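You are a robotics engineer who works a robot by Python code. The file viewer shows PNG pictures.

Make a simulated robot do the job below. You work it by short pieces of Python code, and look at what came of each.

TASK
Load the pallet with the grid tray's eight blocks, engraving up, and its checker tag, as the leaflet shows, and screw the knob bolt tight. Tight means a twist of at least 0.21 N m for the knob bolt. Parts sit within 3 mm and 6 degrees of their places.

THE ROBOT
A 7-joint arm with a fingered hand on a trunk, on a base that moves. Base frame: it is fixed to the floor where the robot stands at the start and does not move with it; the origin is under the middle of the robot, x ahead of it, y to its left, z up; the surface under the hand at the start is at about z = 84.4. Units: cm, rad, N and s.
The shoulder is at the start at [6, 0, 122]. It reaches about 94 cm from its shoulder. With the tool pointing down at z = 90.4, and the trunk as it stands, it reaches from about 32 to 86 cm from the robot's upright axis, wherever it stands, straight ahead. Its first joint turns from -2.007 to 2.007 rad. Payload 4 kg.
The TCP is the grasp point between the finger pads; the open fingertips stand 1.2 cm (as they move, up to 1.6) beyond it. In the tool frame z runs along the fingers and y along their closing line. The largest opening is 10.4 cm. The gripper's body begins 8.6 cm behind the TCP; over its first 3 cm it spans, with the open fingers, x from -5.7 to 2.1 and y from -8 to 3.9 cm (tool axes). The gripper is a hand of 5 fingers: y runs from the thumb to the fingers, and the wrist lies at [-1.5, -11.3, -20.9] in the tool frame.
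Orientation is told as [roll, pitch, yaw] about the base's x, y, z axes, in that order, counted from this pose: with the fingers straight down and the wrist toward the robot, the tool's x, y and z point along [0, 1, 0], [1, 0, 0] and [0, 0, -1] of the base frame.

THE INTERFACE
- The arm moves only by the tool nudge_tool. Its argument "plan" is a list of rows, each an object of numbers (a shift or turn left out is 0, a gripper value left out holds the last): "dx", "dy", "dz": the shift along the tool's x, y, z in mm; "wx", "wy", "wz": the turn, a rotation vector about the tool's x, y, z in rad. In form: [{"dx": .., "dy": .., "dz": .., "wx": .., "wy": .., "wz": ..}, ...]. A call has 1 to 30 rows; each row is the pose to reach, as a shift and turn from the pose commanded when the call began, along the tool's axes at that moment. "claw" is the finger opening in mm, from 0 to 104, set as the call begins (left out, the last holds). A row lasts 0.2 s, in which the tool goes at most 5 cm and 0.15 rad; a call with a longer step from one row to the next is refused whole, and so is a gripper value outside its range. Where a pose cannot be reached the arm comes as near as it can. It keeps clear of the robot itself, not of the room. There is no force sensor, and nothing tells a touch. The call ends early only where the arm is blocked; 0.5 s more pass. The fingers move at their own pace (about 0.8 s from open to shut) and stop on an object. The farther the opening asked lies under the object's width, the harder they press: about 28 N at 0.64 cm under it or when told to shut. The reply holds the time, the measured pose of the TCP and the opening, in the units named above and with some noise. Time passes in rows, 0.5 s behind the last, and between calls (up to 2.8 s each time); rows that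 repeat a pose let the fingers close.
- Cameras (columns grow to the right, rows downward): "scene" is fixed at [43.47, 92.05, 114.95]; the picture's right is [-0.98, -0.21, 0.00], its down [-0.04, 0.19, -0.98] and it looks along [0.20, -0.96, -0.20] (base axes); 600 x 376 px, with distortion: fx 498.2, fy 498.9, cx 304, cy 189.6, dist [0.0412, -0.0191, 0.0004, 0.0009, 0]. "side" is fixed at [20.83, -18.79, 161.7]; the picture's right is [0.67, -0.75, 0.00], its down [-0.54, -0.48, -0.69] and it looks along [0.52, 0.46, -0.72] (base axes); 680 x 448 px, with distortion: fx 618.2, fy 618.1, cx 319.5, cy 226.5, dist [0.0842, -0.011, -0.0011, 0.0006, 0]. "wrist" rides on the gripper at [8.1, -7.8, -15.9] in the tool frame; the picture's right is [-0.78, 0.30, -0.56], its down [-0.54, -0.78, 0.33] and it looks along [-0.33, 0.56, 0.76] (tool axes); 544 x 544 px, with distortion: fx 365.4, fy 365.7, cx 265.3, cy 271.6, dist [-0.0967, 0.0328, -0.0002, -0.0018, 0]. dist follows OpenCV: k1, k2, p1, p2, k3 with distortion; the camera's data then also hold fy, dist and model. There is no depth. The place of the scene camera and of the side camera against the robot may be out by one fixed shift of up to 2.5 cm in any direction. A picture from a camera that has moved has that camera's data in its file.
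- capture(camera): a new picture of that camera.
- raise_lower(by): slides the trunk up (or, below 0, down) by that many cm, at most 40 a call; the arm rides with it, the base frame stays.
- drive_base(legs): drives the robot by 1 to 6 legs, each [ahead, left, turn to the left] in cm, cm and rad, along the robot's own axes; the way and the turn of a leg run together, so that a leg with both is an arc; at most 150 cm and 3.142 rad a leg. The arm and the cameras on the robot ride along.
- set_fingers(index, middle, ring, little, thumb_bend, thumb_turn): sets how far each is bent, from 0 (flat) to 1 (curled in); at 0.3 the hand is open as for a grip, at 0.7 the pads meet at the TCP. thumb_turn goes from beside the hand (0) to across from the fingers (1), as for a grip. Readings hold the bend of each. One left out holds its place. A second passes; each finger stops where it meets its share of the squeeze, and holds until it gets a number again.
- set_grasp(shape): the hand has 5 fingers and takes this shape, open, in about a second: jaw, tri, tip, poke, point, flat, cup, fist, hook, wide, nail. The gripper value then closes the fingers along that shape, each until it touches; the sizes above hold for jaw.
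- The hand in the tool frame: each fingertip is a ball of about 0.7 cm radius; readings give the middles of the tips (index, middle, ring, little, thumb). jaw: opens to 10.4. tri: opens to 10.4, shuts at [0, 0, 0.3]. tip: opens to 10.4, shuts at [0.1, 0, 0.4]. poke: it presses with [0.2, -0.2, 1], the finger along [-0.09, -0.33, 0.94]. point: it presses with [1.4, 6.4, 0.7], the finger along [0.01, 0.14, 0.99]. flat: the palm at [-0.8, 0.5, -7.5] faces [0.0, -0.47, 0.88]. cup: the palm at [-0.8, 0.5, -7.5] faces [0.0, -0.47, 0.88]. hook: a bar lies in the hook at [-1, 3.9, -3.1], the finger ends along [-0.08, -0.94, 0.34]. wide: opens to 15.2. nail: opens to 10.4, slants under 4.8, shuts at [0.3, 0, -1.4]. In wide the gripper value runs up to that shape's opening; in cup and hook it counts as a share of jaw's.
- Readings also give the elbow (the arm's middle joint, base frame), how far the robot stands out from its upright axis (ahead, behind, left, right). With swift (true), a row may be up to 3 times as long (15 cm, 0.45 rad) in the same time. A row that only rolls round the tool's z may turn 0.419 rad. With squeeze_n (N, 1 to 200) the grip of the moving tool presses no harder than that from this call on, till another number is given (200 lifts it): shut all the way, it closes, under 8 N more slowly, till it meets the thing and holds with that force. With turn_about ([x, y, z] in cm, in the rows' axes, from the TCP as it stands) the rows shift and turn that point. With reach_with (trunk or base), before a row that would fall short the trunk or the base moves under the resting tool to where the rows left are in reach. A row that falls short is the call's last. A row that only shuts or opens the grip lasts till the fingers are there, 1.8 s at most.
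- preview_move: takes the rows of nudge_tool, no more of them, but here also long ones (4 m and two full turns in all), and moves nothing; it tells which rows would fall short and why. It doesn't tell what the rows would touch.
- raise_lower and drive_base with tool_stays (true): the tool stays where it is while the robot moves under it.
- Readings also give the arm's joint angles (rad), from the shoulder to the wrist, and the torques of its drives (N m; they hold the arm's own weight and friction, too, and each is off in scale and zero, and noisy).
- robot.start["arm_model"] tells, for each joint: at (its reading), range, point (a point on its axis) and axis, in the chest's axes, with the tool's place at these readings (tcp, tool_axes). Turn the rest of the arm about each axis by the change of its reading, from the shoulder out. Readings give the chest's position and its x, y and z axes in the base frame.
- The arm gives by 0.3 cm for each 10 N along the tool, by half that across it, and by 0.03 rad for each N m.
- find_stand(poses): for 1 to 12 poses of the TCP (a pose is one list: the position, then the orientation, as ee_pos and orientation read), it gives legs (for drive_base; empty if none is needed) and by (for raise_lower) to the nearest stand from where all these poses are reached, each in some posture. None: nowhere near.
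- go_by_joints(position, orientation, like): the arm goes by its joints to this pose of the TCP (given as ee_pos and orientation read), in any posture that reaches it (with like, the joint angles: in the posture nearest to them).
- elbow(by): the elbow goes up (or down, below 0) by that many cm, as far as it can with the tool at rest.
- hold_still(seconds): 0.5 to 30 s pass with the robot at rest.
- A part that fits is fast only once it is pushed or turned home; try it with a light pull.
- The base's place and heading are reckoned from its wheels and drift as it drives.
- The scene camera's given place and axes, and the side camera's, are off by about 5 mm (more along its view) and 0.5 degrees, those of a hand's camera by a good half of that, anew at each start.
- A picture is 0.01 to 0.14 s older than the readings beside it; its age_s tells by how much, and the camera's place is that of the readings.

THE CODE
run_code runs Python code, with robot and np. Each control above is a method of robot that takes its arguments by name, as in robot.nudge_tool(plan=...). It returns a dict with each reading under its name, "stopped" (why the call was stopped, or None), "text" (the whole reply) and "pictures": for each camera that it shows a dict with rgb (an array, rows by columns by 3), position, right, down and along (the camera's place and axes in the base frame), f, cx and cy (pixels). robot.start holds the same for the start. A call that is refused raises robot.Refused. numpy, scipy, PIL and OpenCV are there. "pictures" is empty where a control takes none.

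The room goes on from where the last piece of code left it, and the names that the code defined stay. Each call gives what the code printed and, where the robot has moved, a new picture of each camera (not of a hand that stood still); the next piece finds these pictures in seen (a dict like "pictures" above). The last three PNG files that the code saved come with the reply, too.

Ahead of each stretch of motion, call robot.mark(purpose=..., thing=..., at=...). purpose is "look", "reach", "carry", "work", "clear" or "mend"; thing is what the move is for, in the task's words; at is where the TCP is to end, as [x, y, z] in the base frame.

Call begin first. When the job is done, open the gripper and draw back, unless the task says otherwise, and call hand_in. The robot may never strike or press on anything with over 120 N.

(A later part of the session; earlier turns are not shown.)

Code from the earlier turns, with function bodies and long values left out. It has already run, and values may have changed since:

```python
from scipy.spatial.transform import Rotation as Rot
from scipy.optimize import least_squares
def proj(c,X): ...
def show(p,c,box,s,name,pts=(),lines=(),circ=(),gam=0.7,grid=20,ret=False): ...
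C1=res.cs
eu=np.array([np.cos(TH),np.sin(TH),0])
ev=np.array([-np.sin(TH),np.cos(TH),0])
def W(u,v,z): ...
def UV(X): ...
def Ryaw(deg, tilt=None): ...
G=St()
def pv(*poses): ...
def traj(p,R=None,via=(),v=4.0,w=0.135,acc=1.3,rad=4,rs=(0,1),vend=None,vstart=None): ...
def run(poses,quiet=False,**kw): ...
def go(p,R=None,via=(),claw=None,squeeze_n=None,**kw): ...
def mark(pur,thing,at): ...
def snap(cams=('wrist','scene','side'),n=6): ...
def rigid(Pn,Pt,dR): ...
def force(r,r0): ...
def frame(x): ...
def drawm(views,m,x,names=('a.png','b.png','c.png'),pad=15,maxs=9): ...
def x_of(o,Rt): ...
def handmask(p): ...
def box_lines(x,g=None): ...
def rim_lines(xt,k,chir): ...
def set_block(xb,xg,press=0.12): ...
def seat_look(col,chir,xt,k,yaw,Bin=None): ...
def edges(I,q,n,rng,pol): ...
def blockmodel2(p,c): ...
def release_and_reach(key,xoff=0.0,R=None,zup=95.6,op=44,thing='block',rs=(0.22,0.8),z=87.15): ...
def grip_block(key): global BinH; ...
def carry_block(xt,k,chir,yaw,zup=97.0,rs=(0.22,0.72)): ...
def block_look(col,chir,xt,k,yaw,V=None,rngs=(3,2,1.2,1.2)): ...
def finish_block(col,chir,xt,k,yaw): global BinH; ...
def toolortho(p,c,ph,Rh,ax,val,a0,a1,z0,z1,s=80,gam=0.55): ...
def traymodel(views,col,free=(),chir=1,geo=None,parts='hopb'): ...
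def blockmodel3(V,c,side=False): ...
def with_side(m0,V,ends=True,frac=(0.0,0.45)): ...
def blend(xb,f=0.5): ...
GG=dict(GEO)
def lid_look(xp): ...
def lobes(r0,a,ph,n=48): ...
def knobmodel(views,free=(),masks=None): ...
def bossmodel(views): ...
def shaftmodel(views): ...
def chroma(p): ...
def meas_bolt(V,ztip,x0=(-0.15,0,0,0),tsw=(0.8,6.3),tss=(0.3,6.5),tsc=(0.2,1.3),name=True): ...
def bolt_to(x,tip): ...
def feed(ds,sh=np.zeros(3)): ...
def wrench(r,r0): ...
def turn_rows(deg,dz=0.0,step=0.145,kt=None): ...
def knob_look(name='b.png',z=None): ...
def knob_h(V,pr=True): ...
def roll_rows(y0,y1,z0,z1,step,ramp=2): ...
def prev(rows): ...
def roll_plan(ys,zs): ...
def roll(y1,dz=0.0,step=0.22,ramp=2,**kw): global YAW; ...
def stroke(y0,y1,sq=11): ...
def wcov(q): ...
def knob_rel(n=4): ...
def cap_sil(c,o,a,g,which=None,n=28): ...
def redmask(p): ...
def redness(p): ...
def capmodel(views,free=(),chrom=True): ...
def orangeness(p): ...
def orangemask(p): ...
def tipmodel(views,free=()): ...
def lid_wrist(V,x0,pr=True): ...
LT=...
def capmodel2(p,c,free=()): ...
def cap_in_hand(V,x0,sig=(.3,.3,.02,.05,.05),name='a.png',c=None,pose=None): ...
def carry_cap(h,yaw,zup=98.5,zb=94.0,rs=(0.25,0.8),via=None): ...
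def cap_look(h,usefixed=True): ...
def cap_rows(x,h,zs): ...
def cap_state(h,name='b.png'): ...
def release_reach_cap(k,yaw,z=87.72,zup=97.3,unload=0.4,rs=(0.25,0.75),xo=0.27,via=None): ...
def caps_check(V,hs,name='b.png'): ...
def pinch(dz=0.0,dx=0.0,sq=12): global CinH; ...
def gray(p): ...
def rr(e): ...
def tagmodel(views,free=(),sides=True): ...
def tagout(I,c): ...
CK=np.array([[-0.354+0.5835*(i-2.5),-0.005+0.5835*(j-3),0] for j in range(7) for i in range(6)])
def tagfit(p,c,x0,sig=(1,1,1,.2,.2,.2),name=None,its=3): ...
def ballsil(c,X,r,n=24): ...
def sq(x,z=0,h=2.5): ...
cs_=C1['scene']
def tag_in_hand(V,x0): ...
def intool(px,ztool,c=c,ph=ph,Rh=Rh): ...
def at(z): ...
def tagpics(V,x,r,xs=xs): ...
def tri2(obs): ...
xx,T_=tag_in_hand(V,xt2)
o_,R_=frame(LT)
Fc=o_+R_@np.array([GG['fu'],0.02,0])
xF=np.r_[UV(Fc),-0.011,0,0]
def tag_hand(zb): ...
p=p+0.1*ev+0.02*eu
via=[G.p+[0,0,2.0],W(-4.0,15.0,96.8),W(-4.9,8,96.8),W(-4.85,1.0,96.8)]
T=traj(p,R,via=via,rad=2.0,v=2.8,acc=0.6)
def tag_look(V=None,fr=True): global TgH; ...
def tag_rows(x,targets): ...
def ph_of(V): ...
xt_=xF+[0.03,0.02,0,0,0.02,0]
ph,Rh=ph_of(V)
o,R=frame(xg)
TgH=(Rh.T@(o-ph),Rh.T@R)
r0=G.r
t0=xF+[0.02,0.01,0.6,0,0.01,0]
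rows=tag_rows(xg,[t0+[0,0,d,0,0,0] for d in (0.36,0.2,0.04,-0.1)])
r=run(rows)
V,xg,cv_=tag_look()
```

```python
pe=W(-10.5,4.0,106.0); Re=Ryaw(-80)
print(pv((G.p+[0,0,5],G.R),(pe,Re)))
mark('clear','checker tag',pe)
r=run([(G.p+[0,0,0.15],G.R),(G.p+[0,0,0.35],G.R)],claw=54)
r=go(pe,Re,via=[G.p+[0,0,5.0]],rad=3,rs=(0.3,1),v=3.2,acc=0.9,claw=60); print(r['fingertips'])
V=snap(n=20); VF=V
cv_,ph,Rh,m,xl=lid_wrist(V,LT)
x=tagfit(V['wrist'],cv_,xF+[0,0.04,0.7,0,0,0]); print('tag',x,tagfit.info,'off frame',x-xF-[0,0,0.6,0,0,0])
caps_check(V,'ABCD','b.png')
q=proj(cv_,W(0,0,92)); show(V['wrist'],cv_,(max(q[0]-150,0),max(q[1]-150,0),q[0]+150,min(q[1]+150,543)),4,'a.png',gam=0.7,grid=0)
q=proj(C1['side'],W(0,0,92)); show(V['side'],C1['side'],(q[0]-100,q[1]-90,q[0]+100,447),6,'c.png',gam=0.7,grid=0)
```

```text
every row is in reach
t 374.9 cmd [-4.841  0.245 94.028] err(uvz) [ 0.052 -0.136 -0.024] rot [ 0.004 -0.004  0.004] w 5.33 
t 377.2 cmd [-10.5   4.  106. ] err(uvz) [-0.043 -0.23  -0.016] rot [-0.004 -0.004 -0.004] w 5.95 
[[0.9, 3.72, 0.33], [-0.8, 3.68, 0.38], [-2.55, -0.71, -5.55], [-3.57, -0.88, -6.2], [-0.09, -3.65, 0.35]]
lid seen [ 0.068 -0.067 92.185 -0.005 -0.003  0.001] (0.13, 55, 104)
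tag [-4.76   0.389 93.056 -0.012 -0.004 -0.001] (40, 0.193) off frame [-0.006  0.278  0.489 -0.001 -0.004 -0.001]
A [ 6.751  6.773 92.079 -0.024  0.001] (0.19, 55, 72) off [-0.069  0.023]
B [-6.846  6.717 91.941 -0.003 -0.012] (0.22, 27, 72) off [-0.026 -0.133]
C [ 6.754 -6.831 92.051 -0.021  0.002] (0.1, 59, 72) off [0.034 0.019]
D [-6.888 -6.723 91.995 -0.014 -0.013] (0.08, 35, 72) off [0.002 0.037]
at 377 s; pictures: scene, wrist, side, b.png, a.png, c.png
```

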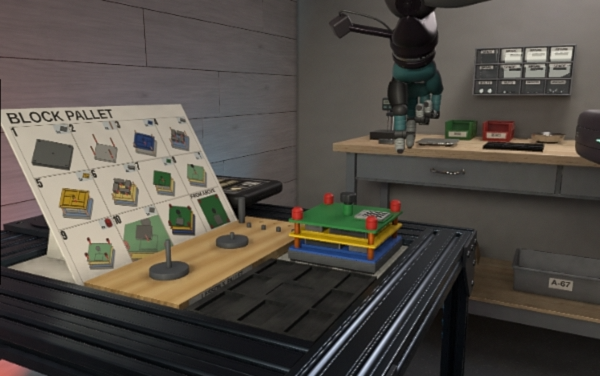

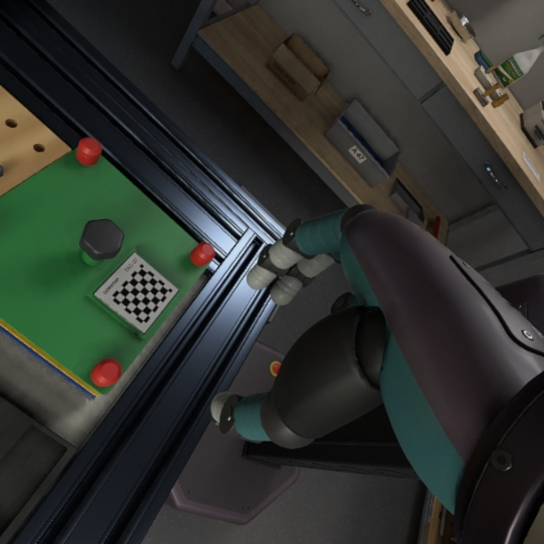

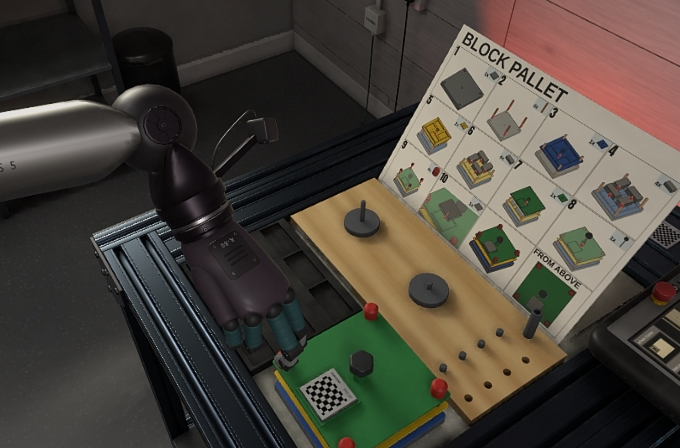

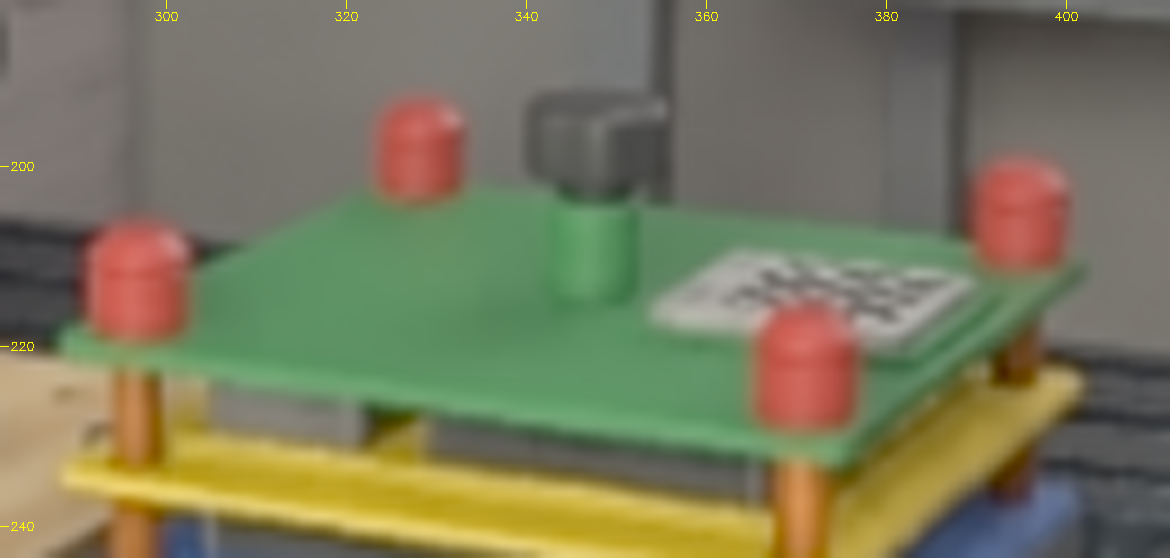

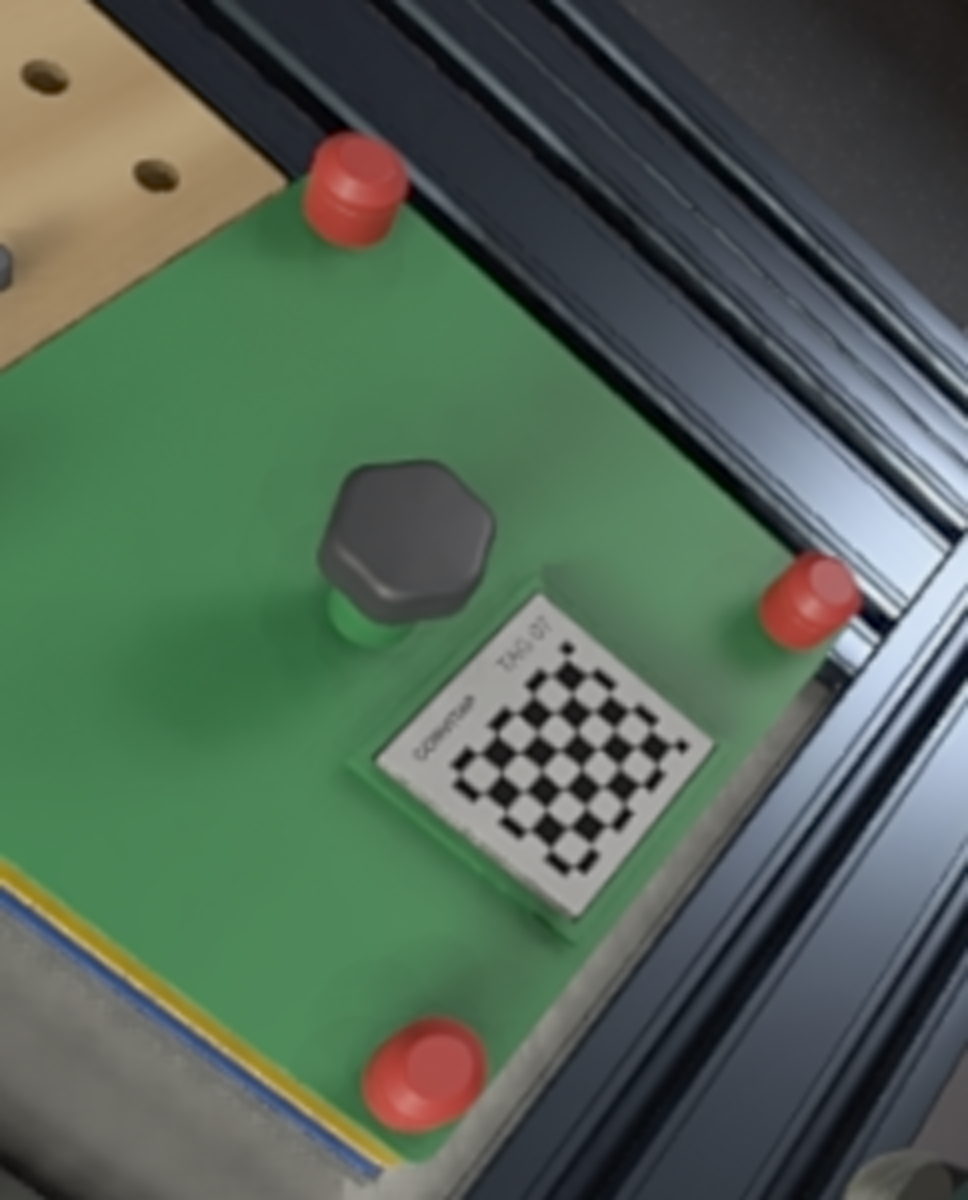

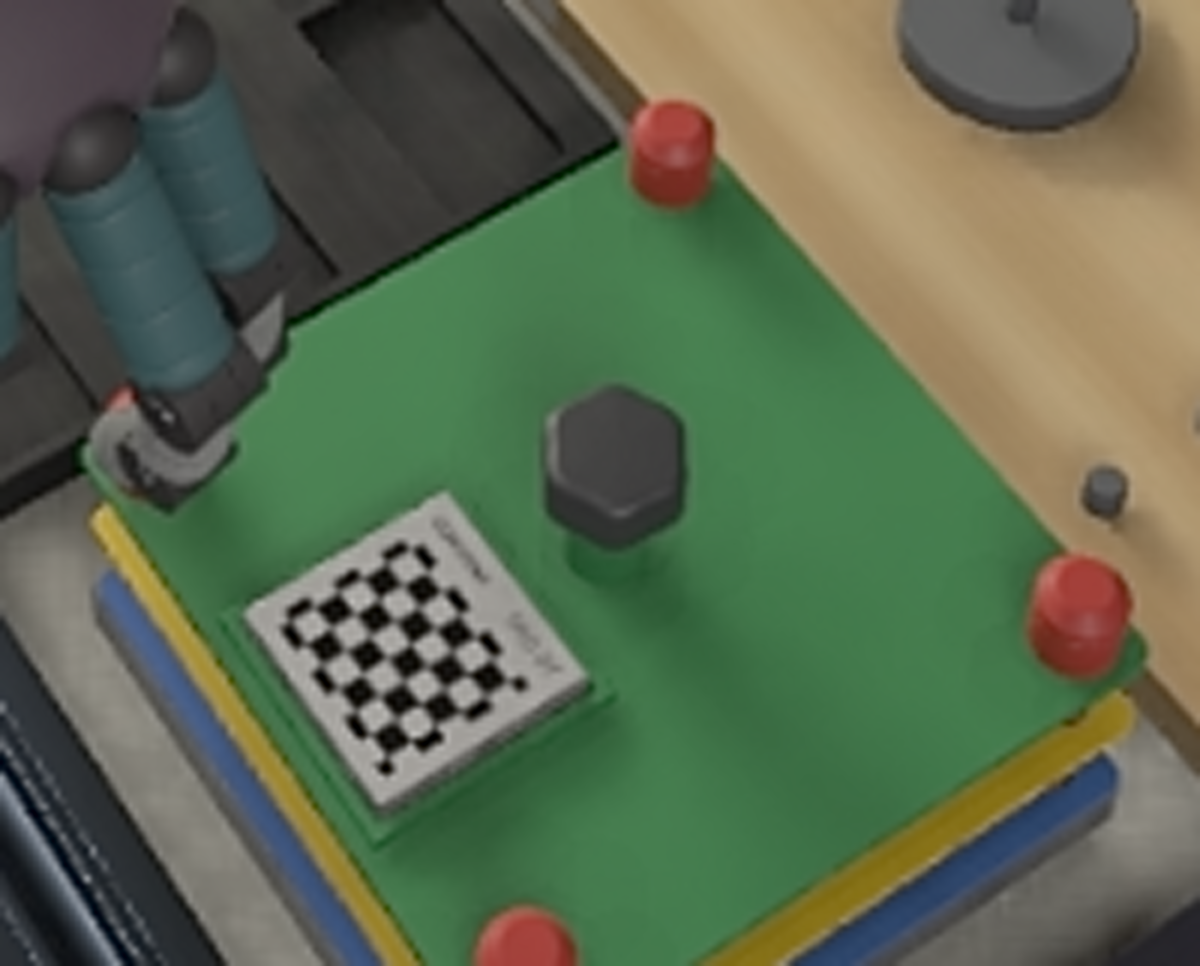

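```python
x0=xF+[0,0.04,0.6,0,0,0]
xs_=tagfit(V['side'],C1['side'],x0,sig=(1,1,.001,.2,.2,.2)); q_s,ok_s=tagfit.q; print('side, z fixed',xs_-x0,tagfit.info)
xw_=tagfit(V['wrist'],cv_,x0,sig=(1,1,.001,.2,.2,.2)); q_w,ok_w=tagfit.q; print('wrist, z fixed',xw_-x0,tagfit.info)
def res(y):
    o,R=frame(y); return np.r_[(proj(C1['side'],o+CK[ok_s]@R.T)-q_s[ok_s]).ravel(),(proj(cv_,o+CK[ok_w]@R.T)-q_w[ok_w]).ravel()]
s=least_squares(res,x0,loss='soft_l1',f_scale=0.2); print('stereo',s.x,'off frame',s.x-xF-[0,0,.6,0,0,0],np.std(s.fun))
L=[sq(x0),sq(x0+[0,0,0.35,0,0,0])[2:4]]
q=proj(cs_,W(*x0[:3])); show(V['scene'],cs_,(q[0]-28,q[1]-12,q[0]+28,q[1]+14),20,'a.png',gam=0.7,lines=L)
q=proj(cs_,W(0,0,89)); show(V['scene'],cs_,(q[0]-75,q[1]-50,q[0]+70,q[1]+52),8,'b.png',gam=0.6,grid=0)
show(V['side'],C1['side'],(385,20,660,340),4,'c.png',gam=0.8,grid=0)
```

```text
side, z fixed [ 0.029  0.029  0.     0.008 -0.034 -0.064] (29, 0.265)
wrist, z fixed [-0.023  0.028  0.     0.001 -0.002  0.036] (39, 0.229)
stereo [-4.769  0.18  92.584 -0.011 -0.016  0.012] off frame [-0.015  0.068  0.016  0.    -0.016  0.012] 0.32796372565210813
at 377 s; pictures: a.png, b.png, c.png
```

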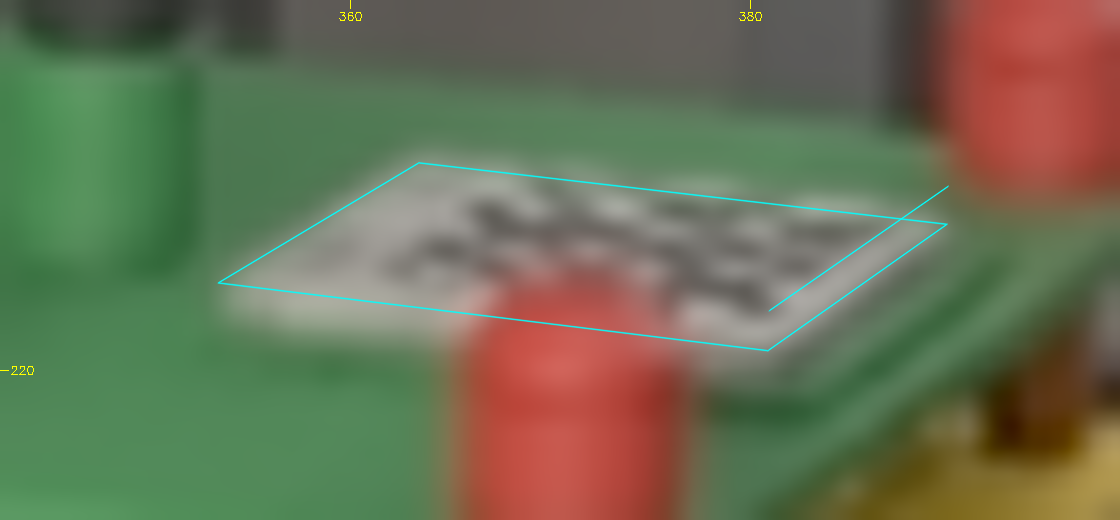

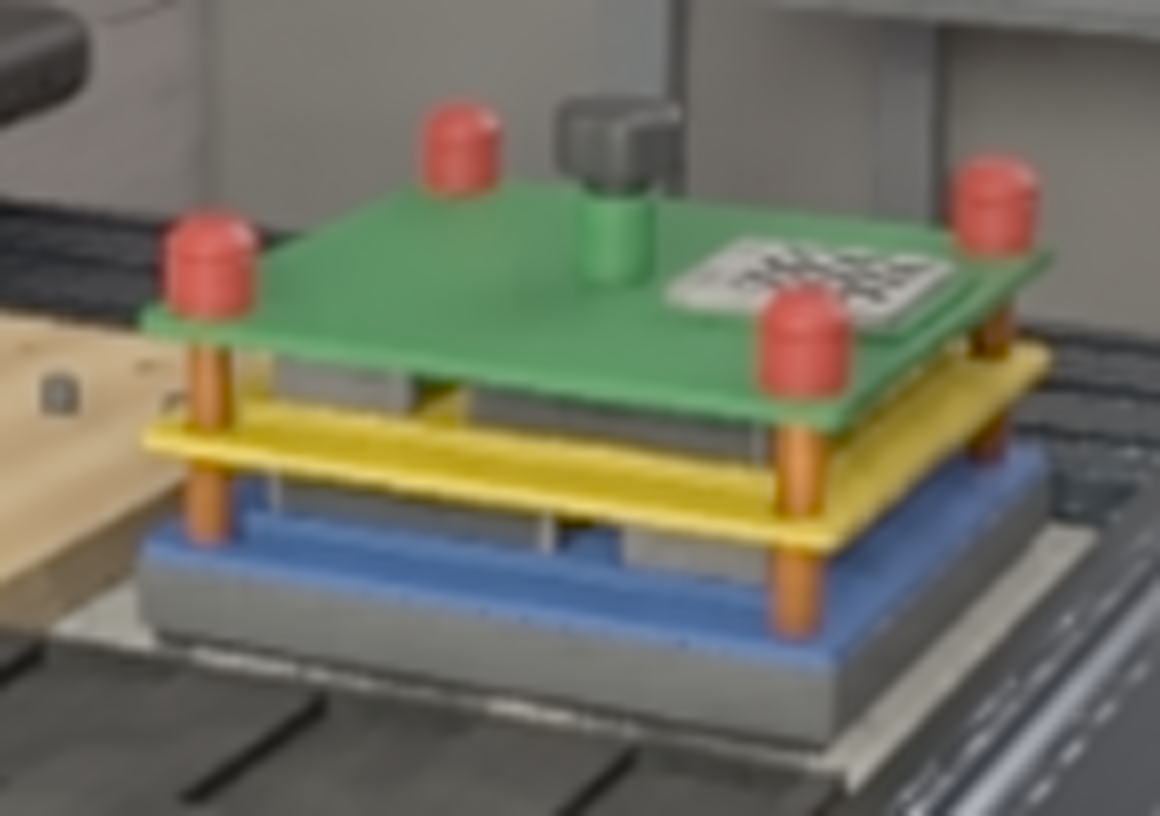

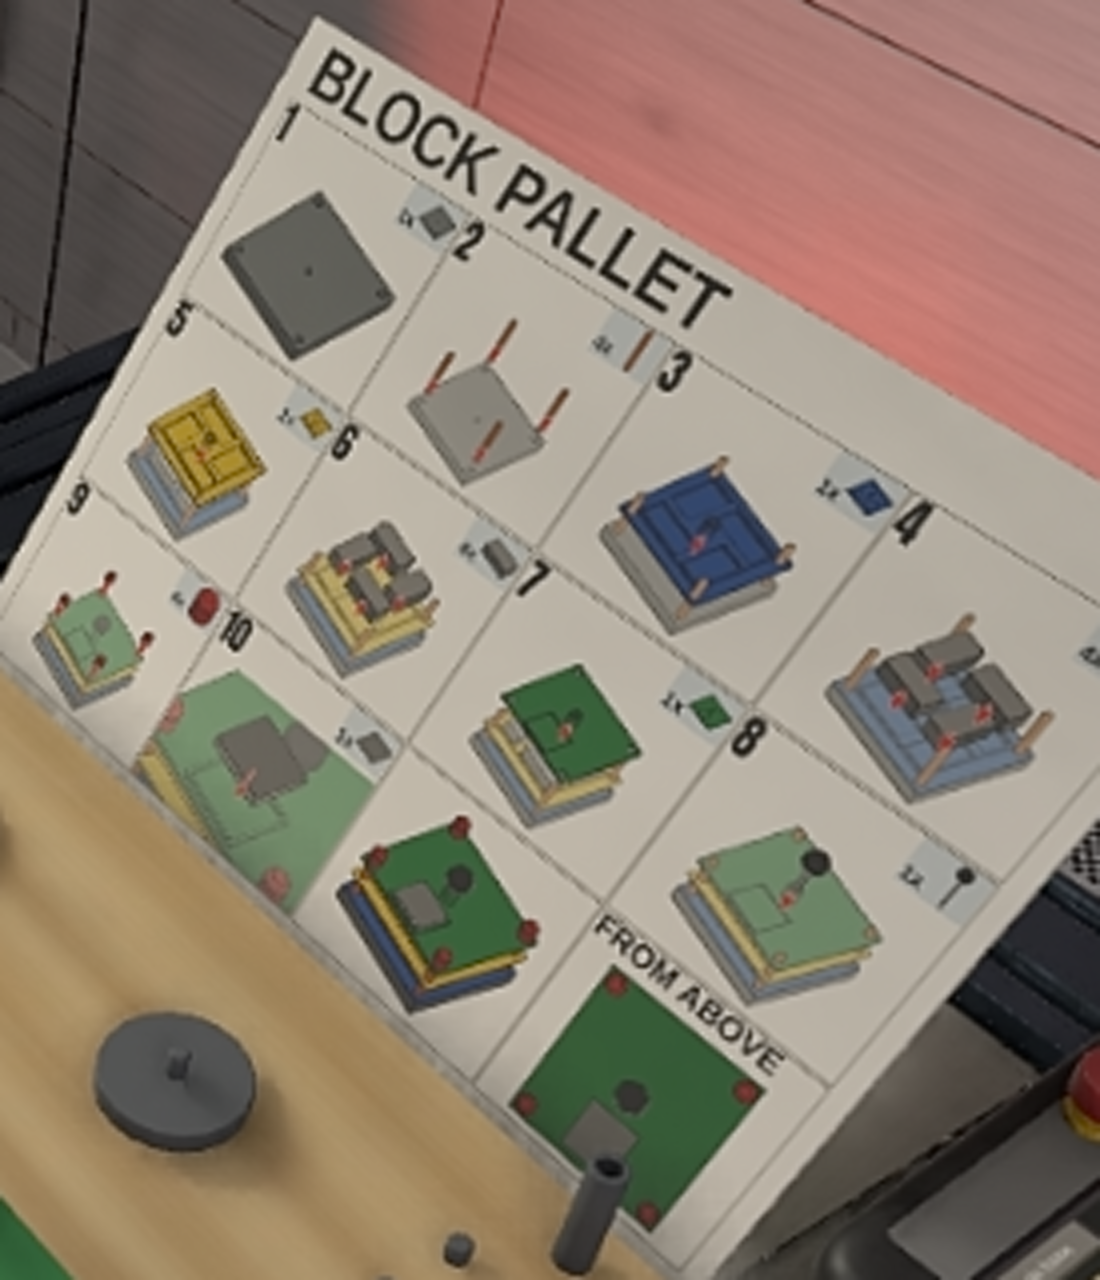

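Request:
hand_in()

```text
Handed in.
```

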